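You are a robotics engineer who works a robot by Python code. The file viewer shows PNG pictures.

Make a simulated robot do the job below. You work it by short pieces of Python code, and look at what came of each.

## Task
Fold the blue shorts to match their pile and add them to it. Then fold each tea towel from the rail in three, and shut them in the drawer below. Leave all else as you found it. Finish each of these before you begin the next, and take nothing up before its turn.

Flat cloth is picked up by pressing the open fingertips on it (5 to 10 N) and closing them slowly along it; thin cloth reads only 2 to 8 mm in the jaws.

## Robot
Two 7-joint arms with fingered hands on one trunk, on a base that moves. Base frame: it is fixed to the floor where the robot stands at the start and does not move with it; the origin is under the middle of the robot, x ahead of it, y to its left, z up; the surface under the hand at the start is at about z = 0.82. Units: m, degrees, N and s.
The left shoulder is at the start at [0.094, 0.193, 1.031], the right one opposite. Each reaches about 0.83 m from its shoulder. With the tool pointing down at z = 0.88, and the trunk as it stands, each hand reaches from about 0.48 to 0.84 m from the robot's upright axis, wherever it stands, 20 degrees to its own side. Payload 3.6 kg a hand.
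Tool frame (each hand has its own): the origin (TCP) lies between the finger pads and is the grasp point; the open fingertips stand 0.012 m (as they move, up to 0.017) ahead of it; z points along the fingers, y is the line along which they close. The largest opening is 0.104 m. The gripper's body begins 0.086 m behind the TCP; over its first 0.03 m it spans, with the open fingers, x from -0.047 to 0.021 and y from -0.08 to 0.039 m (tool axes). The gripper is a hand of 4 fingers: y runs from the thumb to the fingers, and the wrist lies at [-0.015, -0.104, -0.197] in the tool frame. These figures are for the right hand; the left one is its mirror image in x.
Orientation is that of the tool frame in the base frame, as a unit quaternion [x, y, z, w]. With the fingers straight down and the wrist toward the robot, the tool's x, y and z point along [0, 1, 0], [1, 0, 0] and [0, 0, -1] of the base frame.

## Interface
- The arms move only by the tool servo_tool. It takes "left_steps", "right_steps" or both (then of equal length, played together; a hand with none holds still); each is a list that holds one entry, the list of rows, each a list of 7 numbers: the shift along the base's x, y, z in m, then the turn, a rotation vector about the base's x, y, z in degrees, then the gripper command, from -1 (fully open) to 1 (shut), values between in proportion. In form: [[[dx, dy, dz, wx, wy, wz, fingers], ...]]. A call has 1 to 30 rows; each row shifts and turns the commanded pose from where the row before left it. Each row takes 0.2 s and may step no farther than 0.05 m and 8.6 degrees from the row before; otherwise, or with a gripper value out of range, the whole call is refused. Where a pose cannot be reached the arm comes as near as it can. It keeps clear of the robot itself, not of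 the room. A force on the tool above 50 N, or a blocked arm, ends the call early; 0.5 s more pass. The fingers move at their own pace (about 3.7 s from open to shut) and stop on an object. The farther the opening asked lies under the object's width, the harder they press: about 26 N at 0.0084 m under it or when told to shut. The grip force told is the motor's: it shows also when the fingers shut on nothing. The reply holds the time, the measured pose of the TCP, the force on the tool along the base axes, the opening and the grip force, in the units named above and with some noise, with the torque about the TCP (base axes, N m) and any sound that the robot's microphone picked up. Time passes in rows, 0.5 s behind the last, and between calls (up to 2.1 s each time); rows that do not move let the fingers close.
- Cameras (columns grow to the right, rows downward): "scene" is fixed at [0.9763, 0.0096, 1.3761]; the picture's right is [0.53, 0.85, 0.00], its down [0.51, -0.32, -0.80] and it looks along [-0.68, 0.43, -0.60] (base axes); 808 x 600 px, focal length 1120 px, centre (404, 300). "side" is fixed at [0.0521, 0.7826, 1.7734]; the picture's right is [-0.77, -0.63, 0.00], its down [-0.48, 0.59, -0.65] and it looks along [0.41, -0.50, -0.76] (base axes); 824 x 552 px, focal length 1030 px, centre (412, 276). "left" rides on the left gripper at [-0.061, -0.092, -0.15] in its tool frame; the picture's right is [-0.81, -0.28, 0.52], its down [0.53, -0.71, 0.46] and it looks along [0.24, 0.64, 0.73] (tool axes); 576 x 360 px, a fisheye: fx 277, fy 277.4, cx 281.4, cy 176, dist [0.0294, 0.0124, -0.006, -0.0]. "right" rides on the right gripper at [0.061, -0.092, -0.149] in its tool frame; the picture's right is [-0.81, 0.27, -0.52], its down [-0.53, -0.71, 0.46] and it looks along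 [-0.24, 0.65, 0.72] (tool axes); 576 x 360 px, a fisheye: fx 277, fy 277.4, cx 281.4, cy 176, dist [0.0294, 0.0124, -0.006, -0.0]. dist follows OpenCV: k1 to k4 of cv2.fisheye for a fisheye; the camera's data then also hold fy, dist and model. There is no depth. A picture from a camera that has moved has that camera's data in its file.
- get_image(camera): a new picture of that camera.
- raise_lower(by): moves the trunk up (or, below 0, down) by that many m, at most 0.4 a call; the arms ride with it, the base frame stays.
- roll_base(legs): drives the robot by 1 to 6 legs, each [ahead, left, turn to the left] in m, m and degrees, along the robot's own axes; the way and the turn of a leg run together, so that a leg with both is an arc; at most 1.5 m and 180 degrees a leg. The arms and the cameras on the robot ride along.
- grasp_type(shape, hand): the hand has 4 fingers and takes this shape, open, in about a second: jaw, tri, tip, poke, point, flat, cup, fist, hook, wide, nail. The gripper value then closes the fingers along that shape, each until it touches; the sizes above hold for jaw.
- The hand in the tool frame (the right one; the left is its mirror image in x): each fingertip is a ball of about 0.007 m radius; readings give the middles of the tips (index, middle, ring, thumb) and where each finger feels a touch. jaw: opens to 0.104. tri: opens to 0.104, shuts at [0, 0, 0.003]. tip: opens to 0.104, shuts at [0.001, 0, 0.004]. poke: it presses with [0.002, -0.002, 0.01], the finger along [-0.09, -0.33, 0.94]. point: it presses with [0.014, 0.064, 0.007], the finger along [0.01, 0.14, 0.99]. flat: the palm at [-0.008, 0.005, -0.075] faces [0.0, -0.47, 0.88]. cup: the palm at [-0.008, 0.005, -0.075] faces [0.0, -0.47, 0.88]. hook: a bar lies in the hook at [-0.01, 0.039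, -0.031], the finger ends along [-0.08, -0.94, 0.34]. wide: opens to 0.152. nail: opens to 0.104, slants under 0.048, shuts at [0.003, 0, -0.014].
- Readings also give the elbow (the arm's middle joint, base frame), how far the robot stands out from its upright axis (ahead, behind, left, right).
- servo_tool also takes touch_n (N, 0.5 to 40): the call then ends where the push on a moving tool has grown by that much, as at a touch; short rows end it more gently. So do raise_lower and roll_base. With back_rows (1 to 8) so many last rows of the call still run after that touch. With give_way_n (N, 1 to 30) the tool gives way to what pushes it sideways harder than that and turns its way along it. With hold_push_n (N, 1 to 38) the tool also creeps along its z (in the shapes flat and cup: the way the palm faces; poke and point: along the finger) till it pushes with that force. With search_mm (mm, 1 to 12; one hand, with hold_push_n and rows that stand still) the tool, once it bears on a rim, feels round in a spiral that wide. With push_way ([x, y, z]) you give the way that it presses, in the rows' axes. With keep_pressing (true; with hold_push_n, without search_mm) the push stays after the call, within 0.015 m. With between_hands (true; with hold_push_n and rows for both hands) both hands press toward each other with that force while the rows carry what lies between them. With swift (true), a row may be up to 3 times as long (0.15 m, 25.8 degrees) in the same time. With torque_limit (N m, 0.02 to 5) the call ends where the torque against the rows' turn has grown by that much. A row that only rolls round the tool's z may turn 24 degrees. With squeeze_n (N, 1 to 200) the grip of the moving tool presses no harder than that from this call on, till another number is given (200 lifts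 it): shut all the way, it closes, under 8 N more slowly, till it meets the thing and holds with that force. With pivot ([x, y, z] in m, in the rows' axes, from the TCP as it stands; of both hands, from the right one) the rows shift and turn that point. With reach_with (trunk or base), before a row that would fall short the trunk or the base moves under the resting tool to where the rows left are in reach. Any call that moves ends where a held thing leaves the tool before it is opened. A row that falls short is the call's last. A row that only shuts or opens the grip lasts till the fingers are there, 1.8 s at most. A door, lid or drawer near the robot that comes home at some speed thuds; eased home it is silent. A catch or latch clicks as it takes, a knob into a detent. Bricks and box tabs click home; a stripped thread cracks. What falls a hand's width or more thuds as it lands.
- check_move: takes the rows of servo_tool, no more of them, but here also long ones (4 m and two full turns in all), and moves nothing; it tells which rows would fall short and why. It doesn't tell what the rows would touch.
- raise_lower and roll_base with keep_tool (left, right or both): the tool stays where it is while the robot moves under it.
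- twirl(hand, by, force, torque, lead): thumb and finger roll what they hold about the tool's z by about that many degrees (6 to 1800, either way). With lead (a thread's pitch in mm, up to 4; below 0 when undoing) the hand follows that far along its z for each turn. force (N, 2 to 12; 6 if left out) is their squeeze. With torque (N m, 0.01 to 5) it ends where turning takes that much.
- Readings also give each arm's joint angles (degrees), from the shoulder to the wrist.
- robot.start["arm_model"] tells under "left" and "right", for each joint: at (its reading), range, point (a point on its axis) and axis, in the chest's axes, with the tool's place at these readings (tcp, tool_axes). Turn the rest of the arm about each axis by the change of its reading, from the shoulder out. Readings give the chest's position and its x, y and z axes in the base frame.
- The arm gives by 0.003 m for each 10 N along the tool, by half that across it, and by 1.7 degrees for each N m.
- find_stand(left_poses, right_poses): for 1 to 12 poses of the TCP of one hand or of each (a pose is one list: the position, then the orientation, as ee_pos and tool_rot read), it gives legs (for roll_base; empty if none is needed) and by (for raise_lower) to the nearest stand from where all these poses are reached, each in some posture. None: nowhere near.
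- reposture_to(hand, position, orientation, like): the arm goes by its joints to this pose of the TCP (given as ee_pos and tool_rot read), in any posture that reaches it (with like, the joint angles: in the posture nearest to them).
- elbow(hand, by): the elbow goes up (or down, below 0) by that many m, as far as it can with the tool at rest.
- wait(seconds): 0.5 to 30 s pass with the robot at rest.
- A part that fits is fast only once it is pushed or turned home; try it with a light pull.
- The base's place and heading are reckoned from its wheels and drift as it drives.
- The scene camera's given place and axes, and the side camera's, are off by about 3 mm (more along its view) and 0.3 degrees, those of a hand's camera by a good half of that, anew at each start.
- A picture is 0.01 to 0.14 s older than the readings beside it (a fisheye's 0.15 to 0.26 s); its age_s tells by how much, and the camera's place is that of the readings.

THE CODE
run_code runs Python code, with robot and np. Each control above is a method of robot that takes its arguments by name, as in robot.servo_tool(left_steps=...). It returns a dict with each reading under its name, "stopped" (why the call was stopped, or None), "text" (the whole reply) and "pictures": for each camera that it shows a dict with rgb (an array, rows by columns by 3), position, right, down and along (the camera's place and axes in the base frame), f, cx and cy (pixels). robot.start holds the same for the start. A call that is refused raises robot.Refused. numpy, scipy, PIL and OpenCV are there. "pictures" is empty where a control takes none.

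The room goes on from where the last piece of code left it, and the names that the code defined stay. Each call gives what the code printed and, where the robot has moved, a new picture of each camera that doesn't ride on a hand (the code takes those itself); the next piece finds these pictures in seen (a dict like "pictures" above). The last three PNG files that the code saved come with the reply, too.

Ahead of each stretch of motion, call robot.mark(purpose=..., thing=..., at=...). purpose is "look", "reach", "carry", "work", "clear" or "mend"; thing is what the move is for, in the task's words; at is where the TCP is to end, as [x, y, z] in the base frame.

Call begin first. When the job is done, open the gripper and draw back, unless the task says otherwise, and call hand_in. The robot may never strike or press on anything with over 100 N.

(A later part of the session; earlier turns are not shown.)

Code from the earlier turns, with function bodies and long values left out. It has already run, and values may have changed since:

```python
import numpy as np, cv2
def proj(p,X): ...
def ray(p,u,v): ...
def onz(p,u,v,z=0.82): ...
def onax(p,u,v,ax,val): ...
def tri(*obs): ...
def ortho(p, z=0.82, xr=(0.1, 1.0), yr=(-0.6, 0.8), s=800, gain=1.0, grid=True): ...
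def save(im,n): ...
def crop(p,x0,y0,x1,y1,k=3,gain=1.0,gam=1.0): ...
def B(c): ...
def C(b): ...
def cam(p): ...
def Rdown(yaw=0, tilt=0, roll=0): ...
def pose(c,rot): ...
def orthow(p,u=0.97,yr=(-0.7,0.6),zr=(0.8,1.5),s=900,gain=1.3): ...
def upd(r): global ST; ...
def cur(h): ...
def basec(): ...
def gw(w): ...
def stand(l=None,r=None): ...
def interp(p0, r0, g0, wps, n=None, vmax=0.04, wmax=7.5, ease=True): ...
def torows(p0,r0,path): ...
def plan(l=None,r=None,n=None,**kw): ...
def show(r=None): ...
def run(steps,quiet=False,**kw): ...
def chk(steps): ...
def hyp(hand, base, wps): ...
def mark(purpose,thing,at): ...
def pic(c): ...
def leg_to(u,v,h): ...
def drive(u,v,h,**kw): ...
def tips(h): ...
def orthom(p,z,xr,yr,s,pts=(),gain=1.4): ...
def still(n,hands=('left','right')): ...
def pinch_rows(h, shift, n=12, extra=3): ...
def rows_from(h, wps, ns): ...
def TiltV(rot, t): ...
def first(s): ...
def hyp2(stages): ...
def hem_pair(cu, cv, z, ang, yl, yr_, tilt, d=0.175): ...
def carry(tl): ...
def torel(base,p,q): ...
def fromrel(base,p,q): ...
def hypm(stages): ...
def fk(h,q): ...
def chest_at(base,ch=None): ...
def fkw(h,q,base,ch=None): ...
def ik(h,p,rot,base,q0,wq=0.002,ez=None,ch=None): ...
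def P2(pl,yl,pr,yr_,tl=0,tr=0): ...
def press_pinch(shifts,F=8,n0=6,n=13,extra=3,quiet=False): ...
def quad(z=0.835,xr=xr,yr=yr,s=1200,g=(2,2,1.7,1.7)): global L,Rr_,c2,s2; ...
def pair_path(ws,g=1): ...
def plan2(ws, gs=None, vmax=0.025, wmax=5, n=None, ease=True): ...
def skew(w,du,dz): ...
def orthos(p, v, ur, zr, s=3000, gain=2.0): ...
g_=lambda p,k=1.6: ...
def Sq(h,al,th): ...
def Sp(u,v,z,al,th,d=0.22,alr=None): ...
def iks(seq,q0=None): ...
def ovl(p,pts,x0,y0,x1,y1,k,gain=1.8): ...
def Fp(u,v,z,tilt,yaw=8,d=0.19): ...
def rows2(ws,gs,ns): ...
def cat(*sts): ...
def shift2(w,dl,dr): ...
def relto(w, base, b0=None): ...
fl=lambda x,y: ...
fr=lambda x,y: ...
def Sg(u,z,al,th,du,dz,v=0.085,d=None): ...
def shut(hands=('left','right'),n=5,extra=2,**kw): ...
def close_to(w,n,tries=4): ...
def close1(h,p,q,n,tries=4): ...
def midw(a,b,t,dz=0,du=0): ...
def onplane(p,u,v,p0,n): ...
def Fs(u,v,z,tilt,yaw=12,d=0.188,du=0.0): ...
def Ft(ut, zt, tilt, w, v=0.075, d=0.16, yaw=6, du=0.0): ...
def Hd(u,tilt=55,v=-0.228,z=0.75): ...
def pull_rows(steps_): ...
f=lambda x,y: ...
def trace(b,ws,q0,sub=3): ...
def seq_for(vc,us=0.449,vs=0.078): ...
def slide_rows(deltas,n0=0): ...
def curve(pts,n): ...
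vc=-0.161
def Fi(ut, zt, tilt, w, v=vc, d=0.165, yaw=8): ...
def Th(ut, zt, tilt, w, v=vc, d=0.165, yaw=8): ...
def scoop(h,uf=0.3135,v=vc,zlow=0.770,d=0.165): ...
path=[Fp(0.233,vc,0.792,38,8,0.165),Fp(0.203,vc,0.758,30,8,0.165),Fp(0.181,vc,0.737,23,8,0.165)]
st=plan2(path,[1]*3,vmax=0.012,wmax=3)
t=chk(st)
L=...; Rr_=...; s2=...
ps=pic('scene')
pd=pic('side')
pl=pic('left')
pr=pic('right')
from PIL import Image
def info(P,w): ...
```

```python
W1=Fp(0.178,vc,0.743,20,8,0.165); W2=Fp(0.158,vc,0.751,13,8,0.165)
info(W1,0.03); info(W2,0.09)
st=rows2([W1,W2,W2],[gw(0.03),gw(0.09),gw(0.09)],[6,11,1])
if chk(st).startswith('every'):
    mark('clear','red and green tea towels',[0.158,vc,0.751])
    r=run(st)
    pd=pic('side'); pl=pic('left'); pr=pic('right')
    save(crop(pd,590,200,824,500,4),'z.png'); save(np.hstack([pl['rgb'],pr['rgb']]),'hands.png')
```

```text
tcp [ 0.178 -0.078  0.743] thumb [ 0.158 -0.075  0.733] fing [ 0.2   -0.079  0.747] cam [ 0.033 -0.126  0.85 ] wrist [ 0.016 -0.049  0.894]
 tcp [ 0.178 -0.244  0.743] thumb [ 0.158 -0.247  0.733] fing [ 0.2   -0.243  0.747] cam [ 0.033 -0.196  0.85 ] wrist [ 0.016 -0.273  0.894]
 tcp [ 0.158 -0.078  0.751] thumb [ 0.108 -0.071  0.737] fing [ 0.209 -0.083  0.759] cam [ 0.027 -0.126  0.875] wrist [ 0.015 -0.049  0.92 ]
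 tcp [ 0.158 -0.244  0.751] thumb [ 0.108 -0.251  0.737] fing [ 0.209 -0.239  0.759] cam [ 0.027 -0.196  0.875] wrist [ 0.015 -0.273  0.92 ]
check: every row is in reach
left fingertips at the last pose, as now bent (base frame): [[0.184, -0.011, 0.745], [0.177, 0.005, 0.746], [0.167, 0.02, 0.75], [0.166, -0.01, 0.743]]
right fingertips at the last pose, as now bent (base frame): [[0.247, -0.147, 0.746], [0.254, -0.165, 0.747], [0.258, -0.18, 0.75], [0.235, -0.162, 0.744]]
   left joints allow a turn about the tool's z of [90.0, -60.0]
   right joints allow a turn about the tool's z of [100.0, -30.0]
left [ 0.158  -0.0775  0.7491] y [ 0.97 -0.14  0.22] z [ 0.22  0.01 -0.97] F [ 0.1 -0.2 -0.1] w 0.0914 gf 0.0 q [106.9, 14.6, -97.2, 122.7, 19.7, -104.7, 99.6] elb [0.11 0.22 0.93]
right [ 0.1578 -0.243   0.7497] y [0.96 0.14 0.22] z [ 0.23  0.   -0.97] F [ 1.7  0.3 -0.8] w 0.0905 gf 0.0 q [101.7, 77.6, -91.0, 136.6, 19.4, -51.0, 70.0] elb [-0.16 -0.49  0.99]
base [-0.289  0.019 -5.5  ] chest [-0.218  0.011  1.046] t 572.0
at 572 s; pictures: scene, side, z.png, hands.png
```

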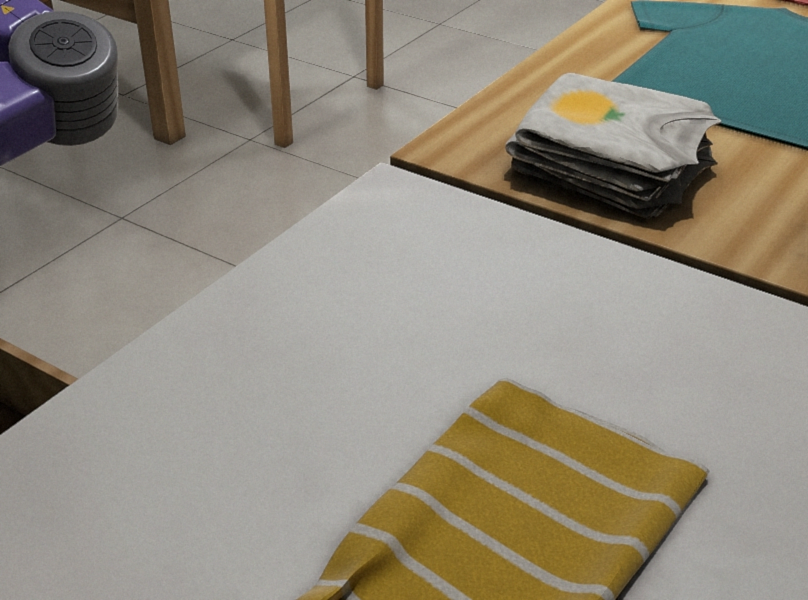

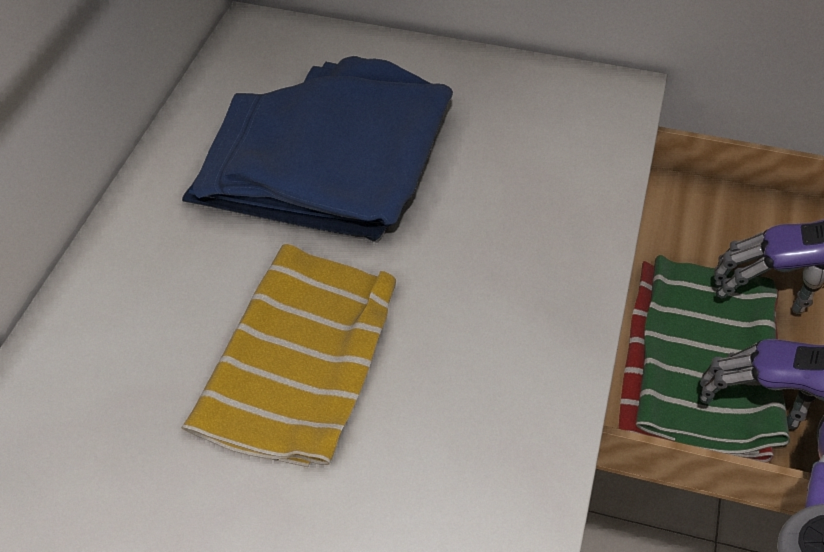

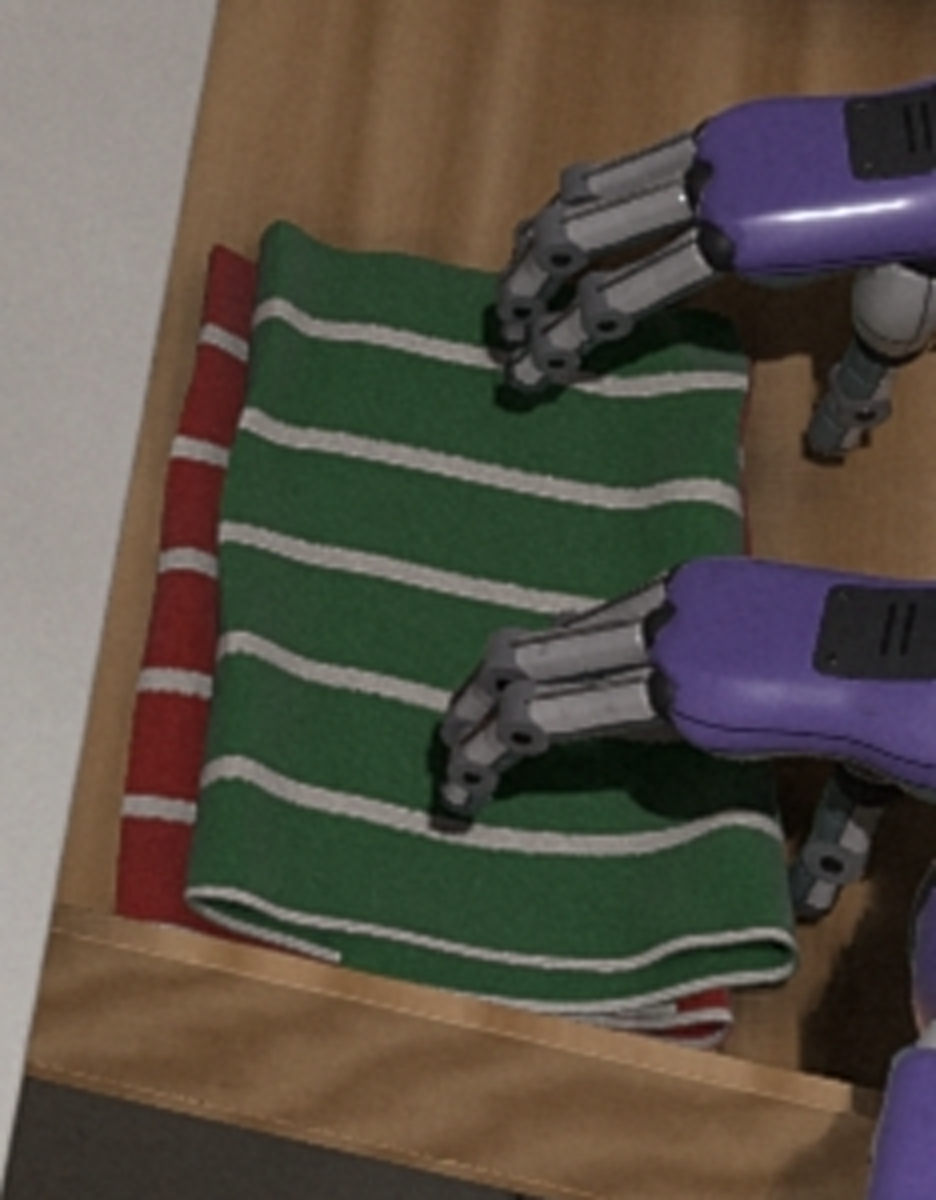

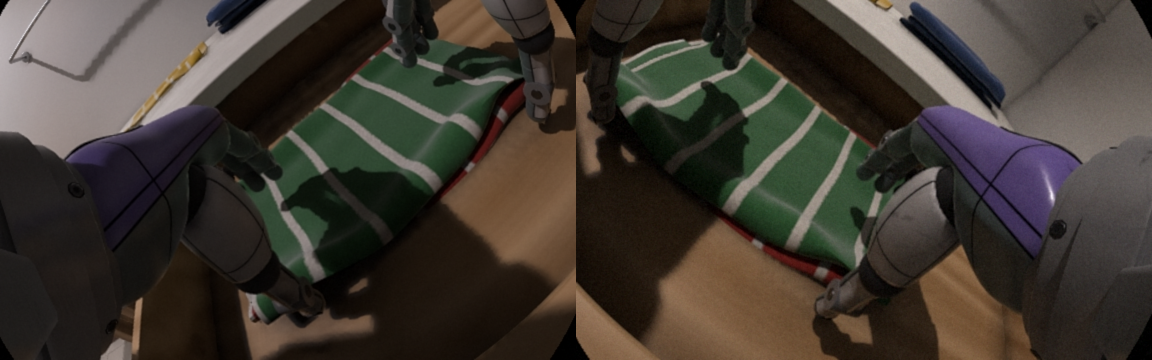

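```python
pd=pic('side')
for n,(x,y) in dict(farR=(285,245),nearR=(396,276),nearL=(329,462),farL=(184,429),near_mid=(367,372),sh=(383,236),sh2=(184,203)).items():
    print(n,onz(pd,x,y,0.828).round(3))
for n,(x,y) in dict(gFL=(637,425),gNL=(788,443),gFR=(659,256),gNR=(775,279),rFL=(620,428),rFR=(644,262)).items():
    print(n,onz(pd,x,y,0.735).round(3))
```

```text
farR [ 0.748 -0.099  0.828]
nearR [ 0.601 -0.087  0.828]
nearL [0.598 0.179 0.828]
farL [0.761 0.182 0.828]
near_mid [0.593 0.059 0.828]
sh [ 0.635 -0.146  0.828]
sh2 [ 0.899 -0.134  0.828]
gFL [ 0.285 -0.015  0.735]
gNL [ 0.112 -0.037  0.735]
gFR [ 0.29  -0.292  0.735]
gNR [ 0.137 -0.292  0.735]
rFL [ 0.304 -0.006  0.735]
rFR [ 0.309 -0.276  0.735]
at 572 s; pictures: none, as the robot has not moved
```

```python
b0=tuple(basec()); bA=(-0.110,0.002,-5.5); bB=(-0.289,0.019,-5.5)
vy=0.046
Pc=Ft(0.66,0.835,-8,0.09,v=vy,d=0.165,yaw=8)
Pa=Ft(0.66,0.875,-8,0.09,v=vy,d=0.165,yaw=8)
Pa0=relto(Pa,bA)
U1=Fp(0.156,vc,0.79,13,8,0.165); U2=Fp(0.20,-0.14,0.875,15,8,0.165); U3=Fp(0.31,-0.05,0.90,5,8,0.165)
Pm=relto(Pc,bA)
Pe=Ft(0.335,0.835,-8,0.09,v=vc,d=0.165,yaw=8)
Pe2=Fi(0.335,0.835,50,0.09)
print(Pa0[0],Pa0[2])
iks([(bB,[U1,U2,U3,Pa0]),(bA,[Pa,Pc]),(bB,[Pm,midw(Pm,Pe,0.5),Pe,midw(Pe,Pe2,0.5),Pe2])])
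st=plan2([U1,U2,U3,Pa0],vmax=0.04,wmax=6); print(len(st['left_steps'][0])); chk(st)
print(hyp2([(bB,[U1,U2,U3,Pa0]),(bA,[Pa,Pc]),(bB,[Pm,midw(Pm,Pe,0.5),Pe,midw(Pe,Pe2,0.5),Pe2])]))
```

```text
[0.42978078 0.14595052 0.88569062] [ 0.42978078 -0.01904948  0.88569062]
(-0.289, 0.019, -5.5) [ 0.16 -0.16  0.79] [110, 14, -92, 127, 25, -110, 98] e0.0 el[0.12 0.22 0.94] | [107, 81, -88, 141, 30, -54, 65] e0.0 el[-0.17 -0.49  1.01]
(-0.289, 0.019, -5.5) [ 0.2  -0.14  0.88] [118, 19, -81, 126, 35, -108, 90] e0.0 el[0.13 0.25 0.99] | [119, 73, -81, 137, 47, -64, 59] e0.0 el[-0.12 -0.48  1.02]
(-0.289, 0.019, -5.5) [ 0.31 -0.05  0.9 ] [120, 34, -71, 109, 50, -90, 65] e0.0 el[0.11 0.33 1.01] | [127, 41, -81, 106, 60, -73, 53] e0.0 el[ 0.02 -0.39  1.04]
(-0.289, 0.019, -5.5) [0.43 0.06 0.89] [121, 31, -66, 65, 64, -81, 27] e0.0 el[0.12 0.31 1.02] | [129, -2, -77, 35, 70, -73, 25] e0.0 el[ 0.1  -0.17  1.05]
(-0.11, 0.002, -5.5) [0.61 0.05 0.89] [121, 31, -66, 65, 64, -81, 27] e0.0 el[0.29 0.3  1.02] | [129, -2, -77, 35, 70, -73, 24] e0.0 el[ 0.28 -0.19  1.05]
(-0.11, 0.002, -5.5) [0.61 0.05 0.85] [117, 32, -67, 66, 62, -77, 28] e0.0 el[0.29 0.3  1.  ] | [125, -1, -78, 38, 68, -69, 26] e0.0 el[ 0.28 -0.2   1.03]
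(-0.289, 0.019, -5.5) [0.43 0.06 0.85] [117, 32, -67, 66, 62, -77, 28] e0.0 el[0.11 0.32 1.  ] | [125, -1, -78, 38, 68, -69, 26] e0.0 el[ 0.1  -0.18  1.03]
(-0.289, 0.019, -5.5) [ 0.36 -0.05  0.85] [115, 27, -69, 85, 57, -86, 51] e0.0 el[0.12 0.29 0.99] | [121, 29, -78, 80, 68, -75, 37] e0.0 el[ 0.06 -0.34  1.01]
(-0.289, 0.019, -5.5) [ 0.28 -0.16  0.85] [116, 14, -72, 91, 53, -94, 67] e0.0 el[0.13 0.22 0.98] | [119, 53, -75, 99, 72, -74, 33] e0.0 el[-0.03 -0.43  1.01]
(-0.289, 0.019, -5.5) [ 0.29 -0.16  0.82] [111, 18, -85, 109, 18, -92, 82] e0.0 el[0.12 0.24 0.95] | [101, 64, -72, 119, 32, -51, 54] e0.0 el[-0.09 -0.46  0.97]
(-0.289, 0.019, -5.5) [ 0.3  -0.16  0.8 ] [106, 15, -104, 107, -20, -96, 96] e0.0 el[0.11 0.23 0.92] | [73, 63, -64, 118, -36, -41, 95] e0.0 el[-0.13 -0.46  0.91]
15
check: every row is in reach
left fingertips at the last pose, as now bent (base frame): [[0.383, 0.316, 0.874], [0.378, 0.333, 0.874], [0.375, 0.35, 0.877], [0.282, 0.294, 0.89]]
right fingertips at the last pose, as now bent (base frame): [[0.44, 0.19, 0.875], [0.449, 0.175, 0.874], [0.459, 0.162, 0.877], [0.355, 0.13, 0.89]]
every row is in reach
at 572 s; pictures: scene, side
```

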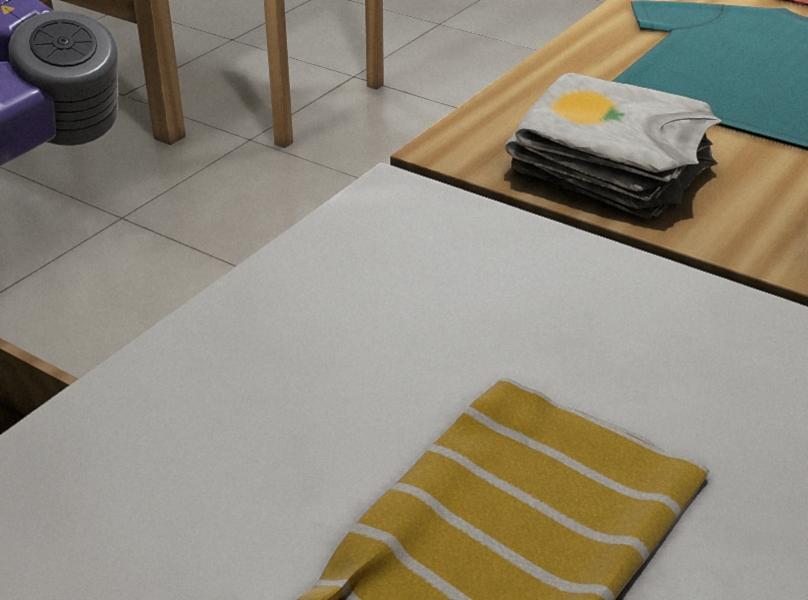

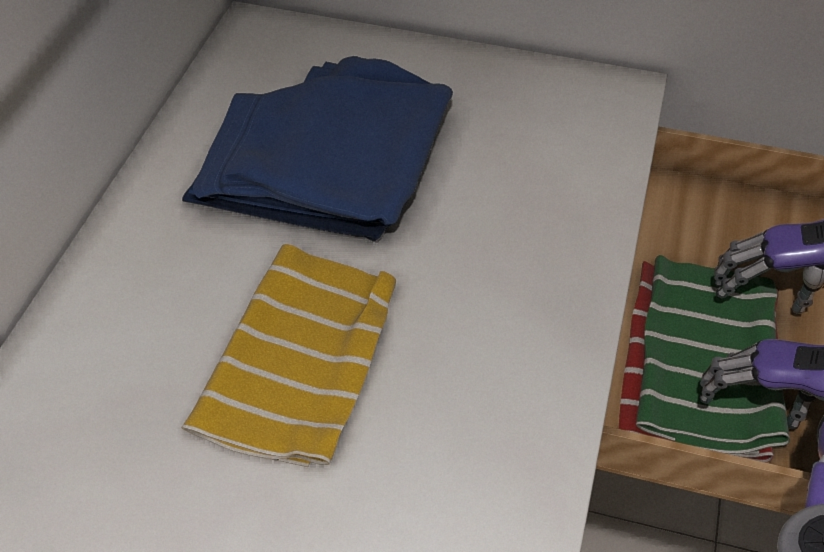

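```python
U1=Fp(0.153,vc,0.79,13,8,0.165)
st=plan2([U1,U2,U3,Pa0],gs=[gw(0.09)]*4,vmax=0.032,wmax=6)
mark('reach','yellow tea towel',[0.61,vy,0.85])
r=run(st)
if not r['stopped']:
    r=drive(*bA)
    pd=pic('side'); pl=pic('left'); pr=pic('right')
    save(np.hstack([pl['rgb'],pr['rgb']]),'hands.png')
    for h in('left','right'): print(tips(h).round(3))
```

```text
left joints allow a turn about the tool's z of [50.0, -70.0]
   right joints allow a turn about the tool's z of [20.0, -10.0]
left [0.4289 0.1461 0.8859] y [ 0.98 -0.14 -0.14] z [-0.14 -0.   -0.99] F [-0.3  0.  -0.3] w 0.0914 gf 0.1 q [123.3, 31.5, -70.9, 62.4, 67.6, -77.9, 26.9] elb [0.11 0.31 1.03]
right [ 0.4291 -0.0191  0.8863] y [ 0.98  0.14 -0.14] z [-0.15 -0.   -0.99] F [ 1.3  0.9 -0.4] w 0.0905 gf 0.1 q [129.8, -5.6, -78.7, 27.7, 73.0, -70.9, 20.7] elb [ 0.09 -0.15  1.06]
base [-0.289  0.019 -5.5  ] chest [-0.218  0.011  1.046] t 576.1
left [0.6056 0.1265 0.886 ] y [ 0.98 -0.14 -0.14] z [-0.14 -0.   -0.99] F [-0.5  0.3 -0.2] w 0.0914 gf 0.0 q [123.3, 31.6, -70.9, 62.6, 67.5, -77.8, 27.1] elb [0.29 0.29 1.03]
right [ 0.6054 -0.0387  0.8864] y [ 0.98  0.13 -0.14] z [-0.14 -0.   -0.99] F [ 0.9  1.  -0.7] w 0.0905 gf 0.1 q [129.7, -5.5, -78.7, 28.1, 72.9, -70.8, 20.9] elb [ 0.27 -0.17  1.06]
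base [-0.119  0.002 -5.8  ] chest [-0.041 -0.007  1.046] t 578.0
[[0.656 0.113 0.874]
 [0.658 0.13  0.875]
 [0.662 0.147 0.878]
 [0.553 0.135 0.89 ]]
[[ 0.655 -0.026  0.876]
 [ 0.658 -0.044  0.875]
 [ 0.661 -0.06   0.878]
 [ 0.553 -0.047  0.89 ]]
at 578 s; pictures: scene, side, hands.png
```

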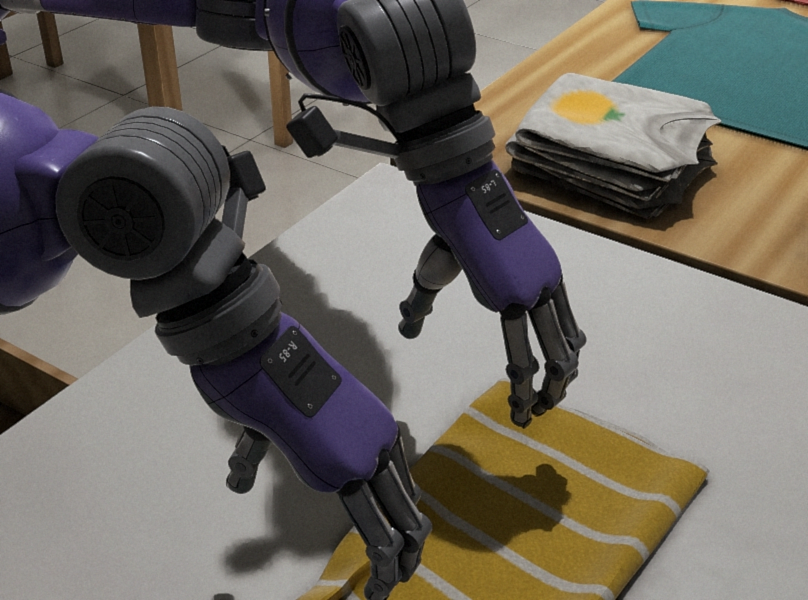

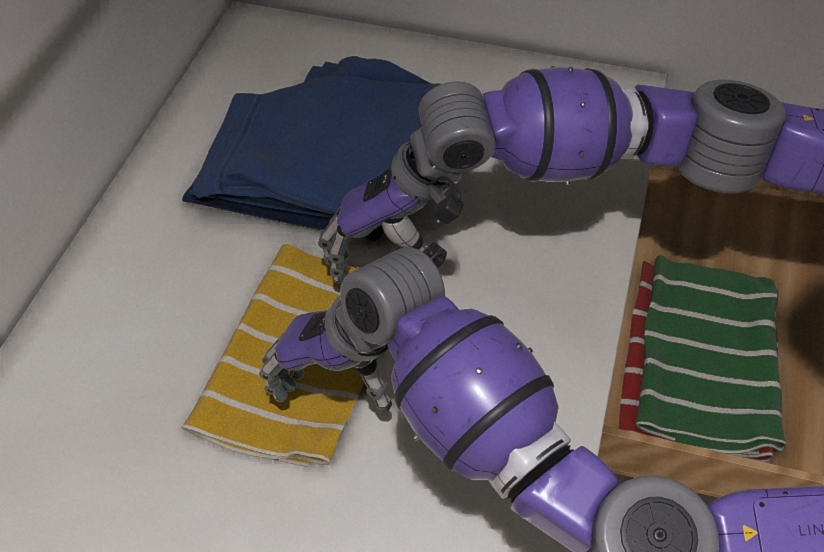

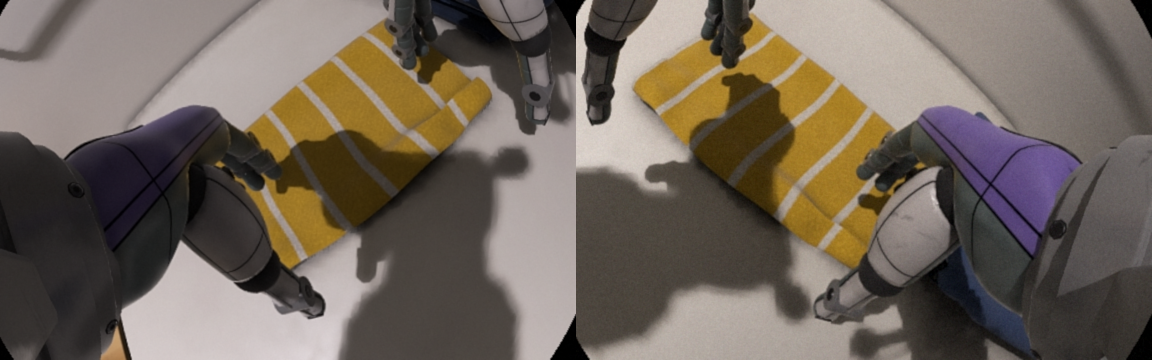

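```python
save(quad(0.828,(0.5,0.85),(-0.17,0.27),1300),'q.png')
```

```text
at 578 s; pictures: q.png
```

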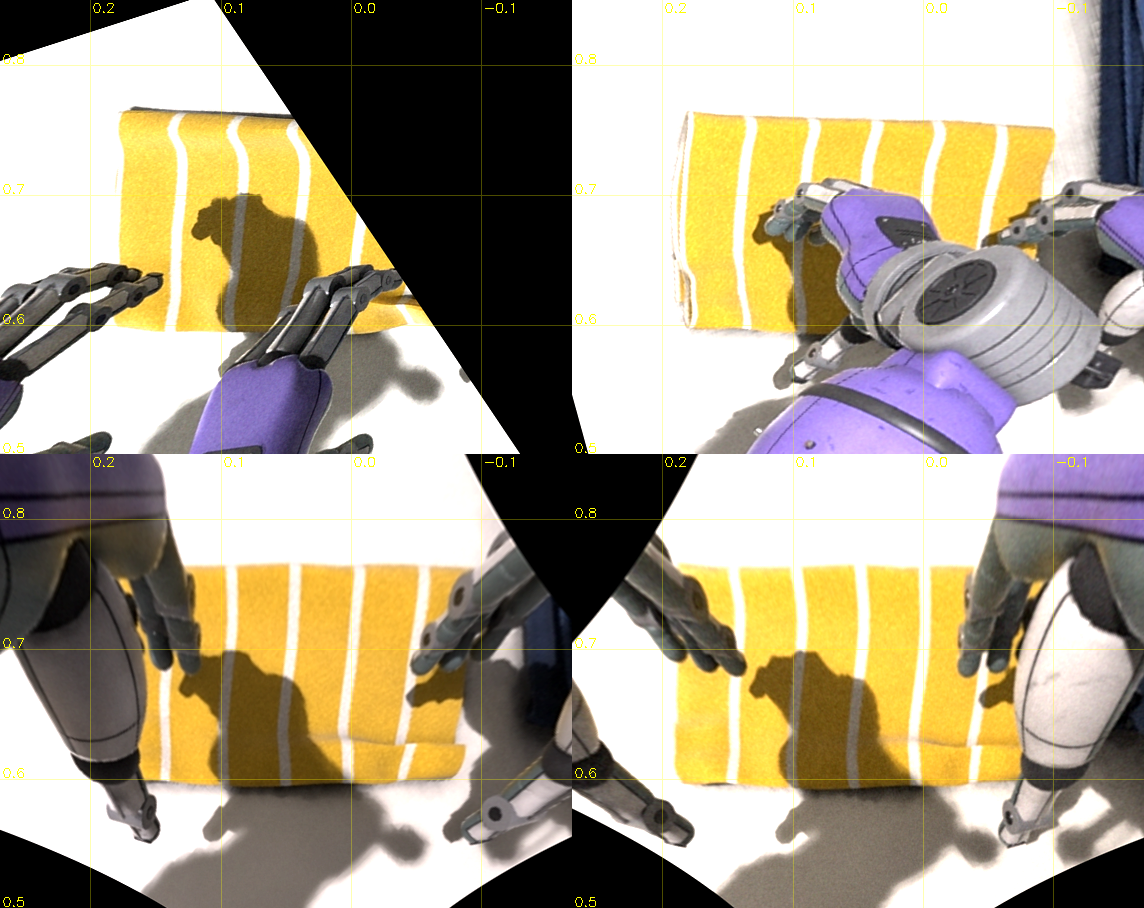

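```python
vy=0.050
Pc=Ft(0.66,0.838,-8,0.09,v=vy,d=0.165,yaw=8)
st=plan2([Pc],vmax=0.015)
if chk(st).startswith('every'):
    mark('reach','yellow tea towel',(Pc[0]+Pc[2])/2)
    r=run(st,quiet=True)
    if not r['stopped']:
        mark('carry','yellow tea towel',[0.43,0.066,0.845])
        d=curve([(0,0),(-0.03,0.0)],6)
        r=run(slide_rows(d,n0=6),hold_push_n=4,keep_pressing=True)
        for h in('left','right'): print(tips(h).round(4))
        save(quad(0.828,(0.45,0.8),(-0.17,0.27),1300),'q.png')
```

```text
check: every row is in reach
left fingertips at the last pose, as now bent (base frame): [[0.554, 0.377, 0.837], [0.549, 0.393, 0.837], [0.546, 0.41, 0.841], [0.452, 0.354, 0.853]]
right fingertips at the last pose, as now bent (base frame): [[0.61, 0.251, 0.837], [0.62, 0.235, 0.837], [0.629, 0.222, 0.839], [0.525, 0.19, 0.853]]
   left_still pressing with 4
   right_still pressing with 4
   left joints allow a turn about the tool's z of [60.0, -80.0]
   right joints allow a turn about the tool's z of [40.0, -40.0]
left [0.5783 0.1323 0.841 ] y [ 0.98 -0.14 -0.13] z [-0.13 -0.   -0.99] F [ 1.  -0.5  2.8] w 0.0907 gf 0.0 q [116.5, 38.1, -70.5, 75.5, 64.1, -75.6, 33.6] elb [0.27 0.33 1.  ]
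right [ 0.5787 -0.0328  0.8409] y [ 0.98  0.14 -0.13] z [-0.13 -0.   -0.99] F [2.4 0.9 2.7] w 0.0895 gf 0.0 q [123.7, 4.1, -80.5, 50.9, 66.9, -70.6, 34.3] elb [ 0.27 -0.23  1.03]
base [-0.119  0.002 -5.8  ] chest [-0.041 -0.007  1.046] t 582.3
[[0.6284 0.1191 0.8298]
 [0.6304 0.1355 0.8301]
 [0.6345 0.1523 0.8329]
 [0.526  0.1407 0.8449]]
[[ 0.6283 -0.0196  0.8307]
 [ 0.6307 -0.0367  0.8294]
 [ 0.6347 -0.0532  0.8329]
 [ 0.526  -0.0411  0.8445]]
at 582 s; pictures: scene, side, q.png
```

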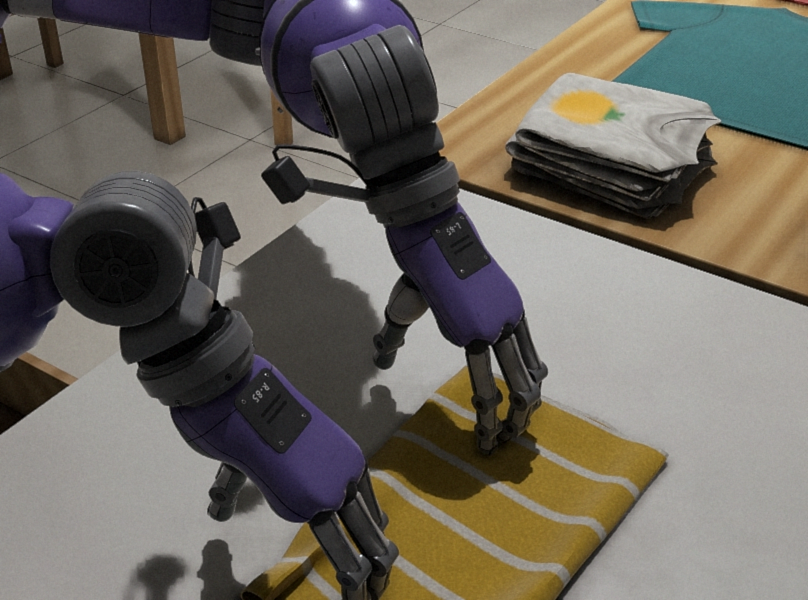

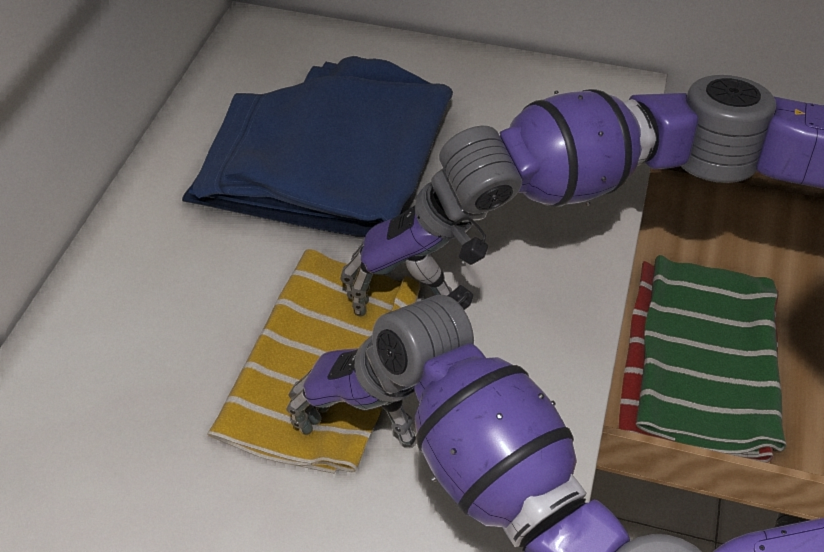

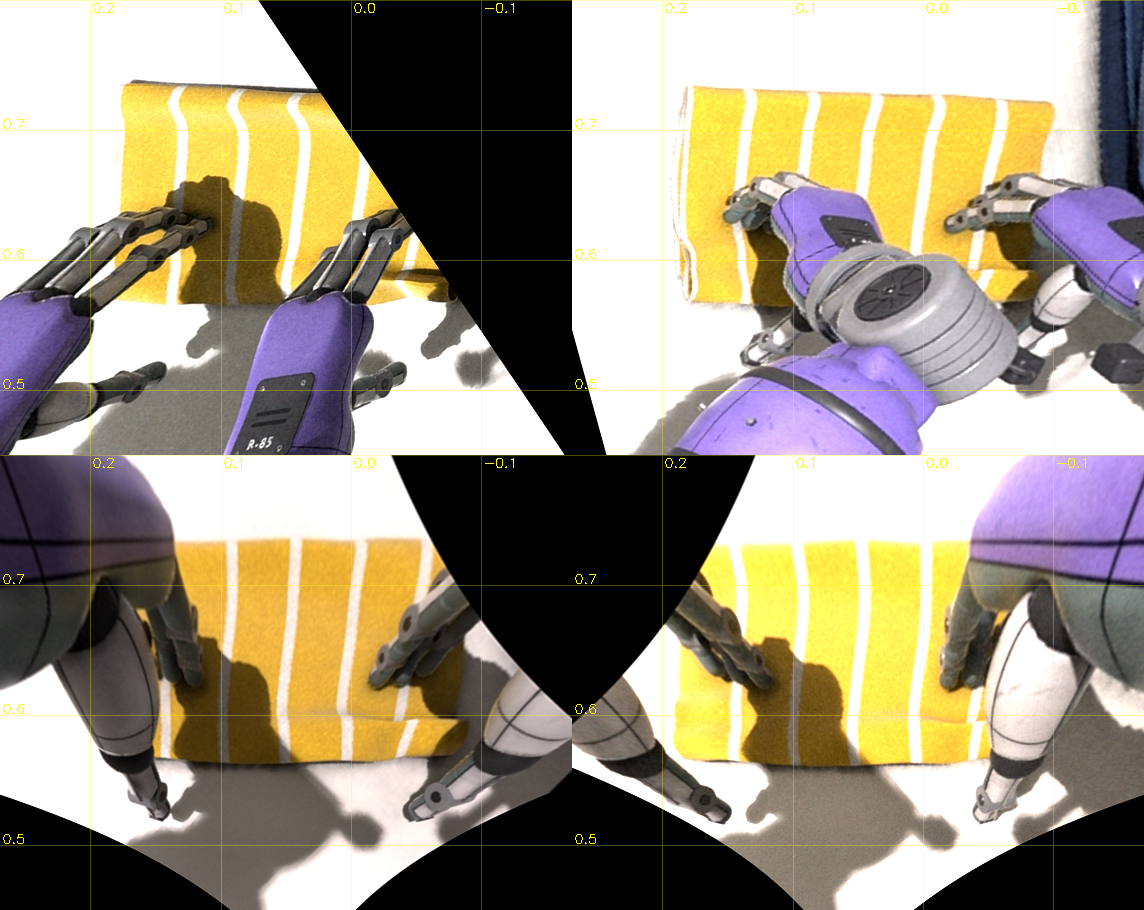

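```python
mark('carry','yellow tea towel',[0.40,0.066,0.841])
r=drive(*bB)
for h in('left','right'): print(tips(h).round(4))
save(quad(0.828,(0.3,0.65),(-0.17,0.27),1300),'q.png')
```

```text
left [0.401  0.1513 0.8409] y [ 0.98 -0.14 -0.13] z [-0.13 -0.   -0.99] F [-1.6 -0.1  3.7] w 0.09 gf 0.0 q [116.6, 38.0, -70.5, 75.4, 64.2, -75.7, 33.6] elb [0.09 0.34 1.  ]
right [ 0.4012 -0.0129  0.8413] y [ 0.98  0.15 -0.14] z [-0.14 -0.   -0.99] F [-0.1  1.1  3.3] w 0.0895 gf 0.1 q [123.7, 4.1, -80.4, 50.9, 67.0, -70.7, 34.3] elb [ 0.09 -0.21  1.03]
base [-0.29   0.015 -5.6  ] chest [-0.218  0.01   1.046] t 584.5
[[0.4511 0.1382 0.8296]
 [0.4521 0.1554 0.8295]
 [0.4571 0.1714 0.8327]
 [0.3487 0.1595 0.8449]]
[[ 0.4507  0.0005  0.8309]
 [ 0.451  -0.0162  0.831 ]
 [ 0.4573 -0.0331  0.833 ]
 [ 0.3486 -0.0214  0.8451]]
at 585 s; pictures: scene, side, q.png
```

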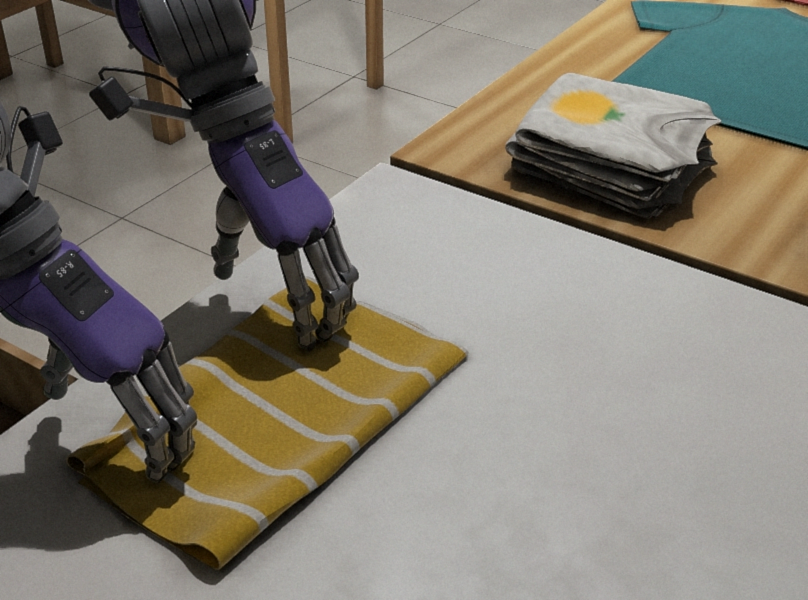

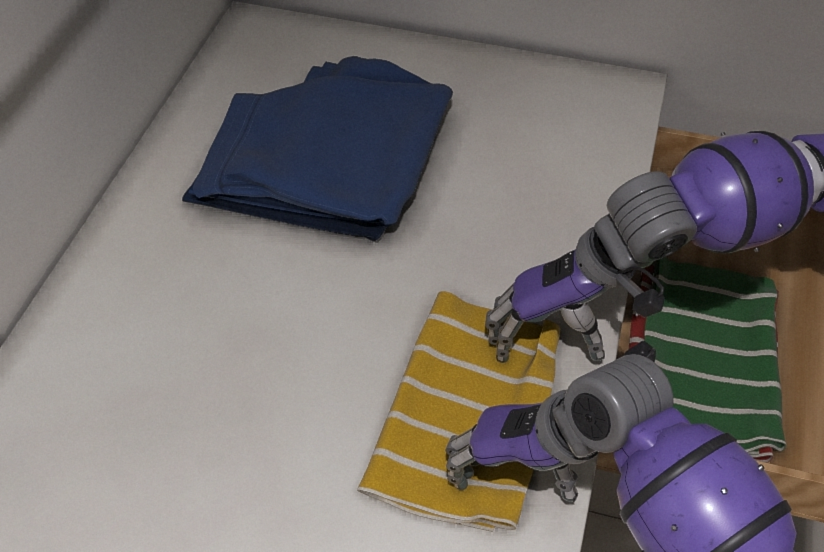

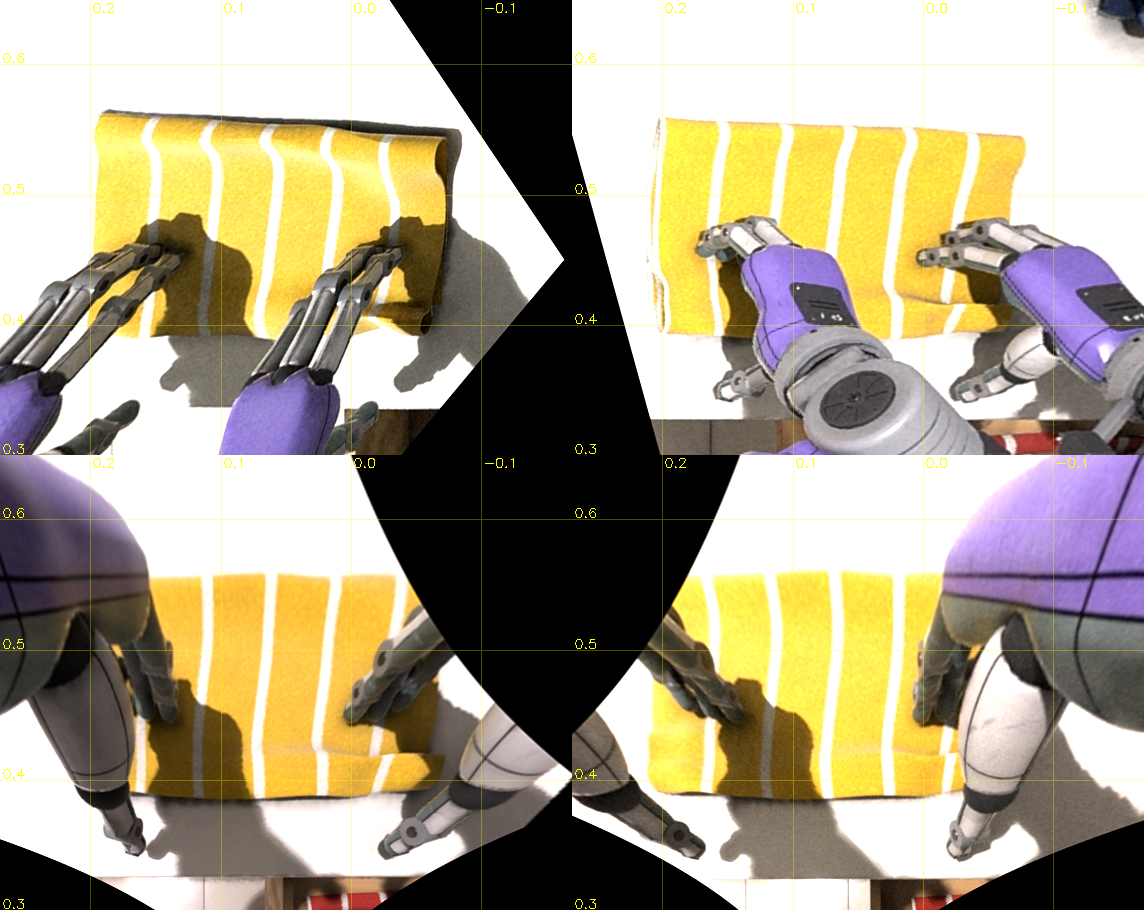

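```python
d=curve([(0,0),(-0.022,-0.06),(-0.05,-0.17),(-0.085,-0.218),(-0.116,-0.228)],24)
st=slide_rows(d)
if chk(st).startswith('every'):
    mark('carry','yellow tea towel',[0.285,-0.159,0.841])
    r=run(st,hold_push_n=4)
    for h in('left','right'): print(tips(h).round(4))
    save(quad(0.828,(0.2,0.55),(-0.38,0.06),1300),'q.png'); save(np.hstack([L['rgb'],Rr_['rgb']]),'hands.png')
```

```text
check: every row is in reach
left fingertips at the last pose, as now bent (base frame): [[0.343, 0.054, 0.83], [0.34, 0.071, 0.829], [0.335, 0.087, 0.833], [0.241, 0.032, 0.844]]
right fingertips at the last pose, as now bent (base frame): [[0.399, -0.071, 0.829], [0.409, -0.085, 0.829], [0.419, -0.099, 0.832], [0.315, -0.132, 0.845]]
   left joints allow a turn about the tool's z of [110.0, -80.0]
   right joints allow a turn about the tool's z of [140.0, -100.0]
left [ 0.2862 -0.0768  0.8409] y [ 0.98 -0.14 -0.13] z [-0.13 -0.   -0.99] F [0.7 0.3 1.8] w 0.0907 gf 0.0 q [115.1, 14.6, -72.5, 90.3, 51.6, -92.3, 66.7] elb [0.13 0.22 0.98]
right [ 0.2857 -0.2406  0.841 ] y [ 0.98  0.15 -0.13] z [-0.13 -0.   -0.99] F [1.7 0.3 1.7] w 0.0898 gf 0.0 q [115.2, 50.8, -71.9, 97.2, 69.9, -74.6, 31.7] elb [-0.03 -0.43  1.  ]
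base [-0.29   0.015 -5.6  ] chest [-0.217  0.01   1.046] t 590.2
[[ 0.3364 -0.0898  0.8298]
 [ 0.3382 -0.073   0.8301]
 [ 0.3423 -0.0565  0.8329]
 [ 0.2339 -0.0686  0.8447]]
[[ 0.3353 -0.2272  0.8308]
 [ 0.3369 -0.2439  0.8298]
 [ 0.3418 -0.2608  0.8329]
 [ 0.2331 -0.2491  0.8446]]
at 592 s; pictures: scene, side, q.png, hands.png
```

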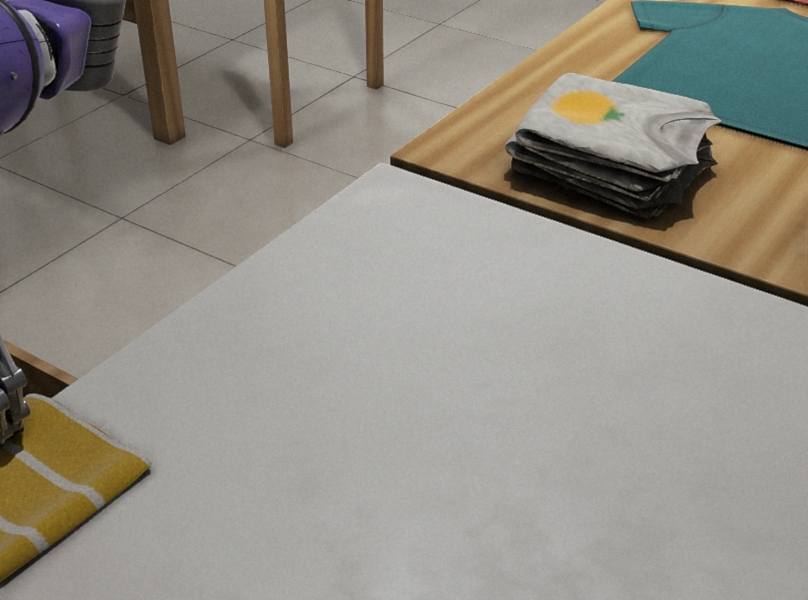

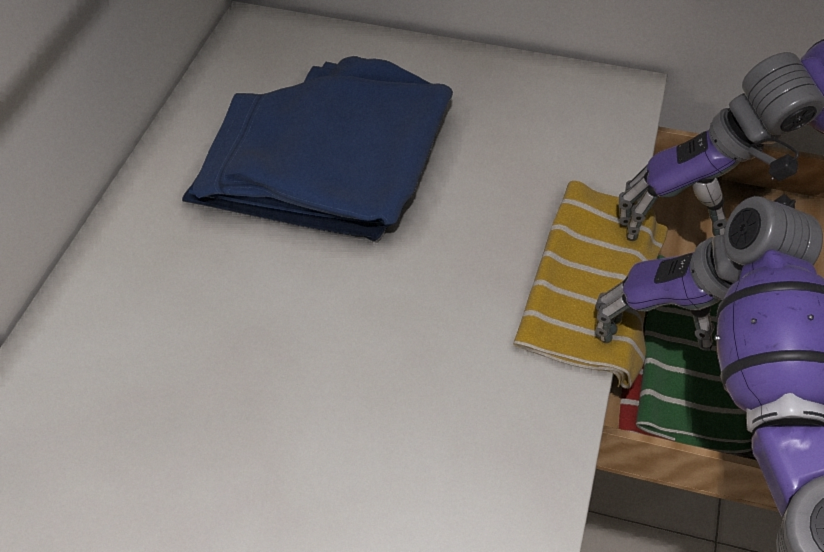

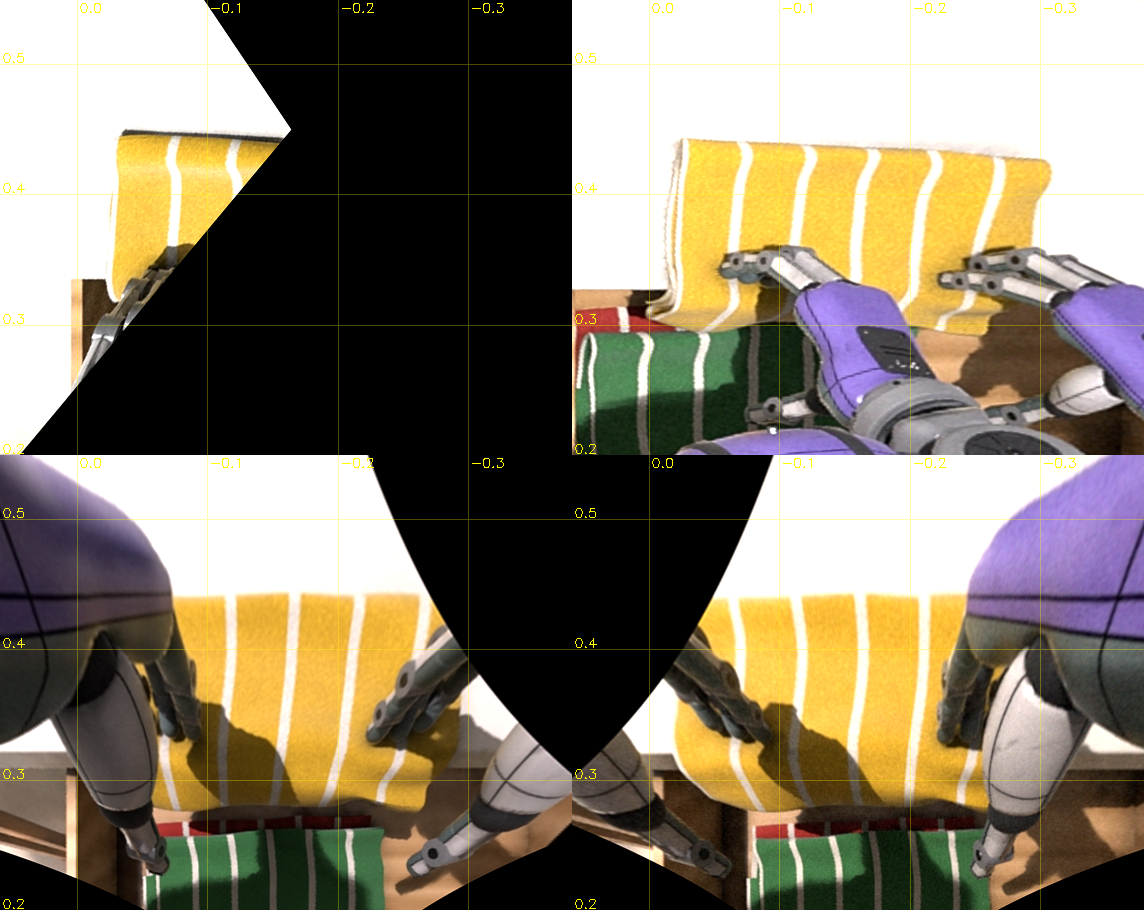

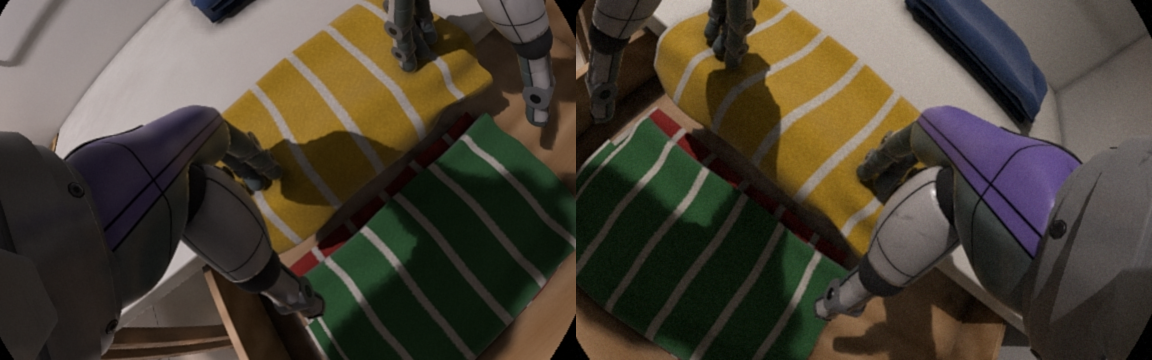

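```python
a=crop(L,240,20,540,300,3,1.8); b=crop(Rr_,40,20,340,300,3,2.2)
save(np.hstack([a,b]),'z.png'); save(crop(s2,560,300,680,440,7,1.3),'z2.png')
```

```text
at 592 s; pictures: z.png, z2.png
```

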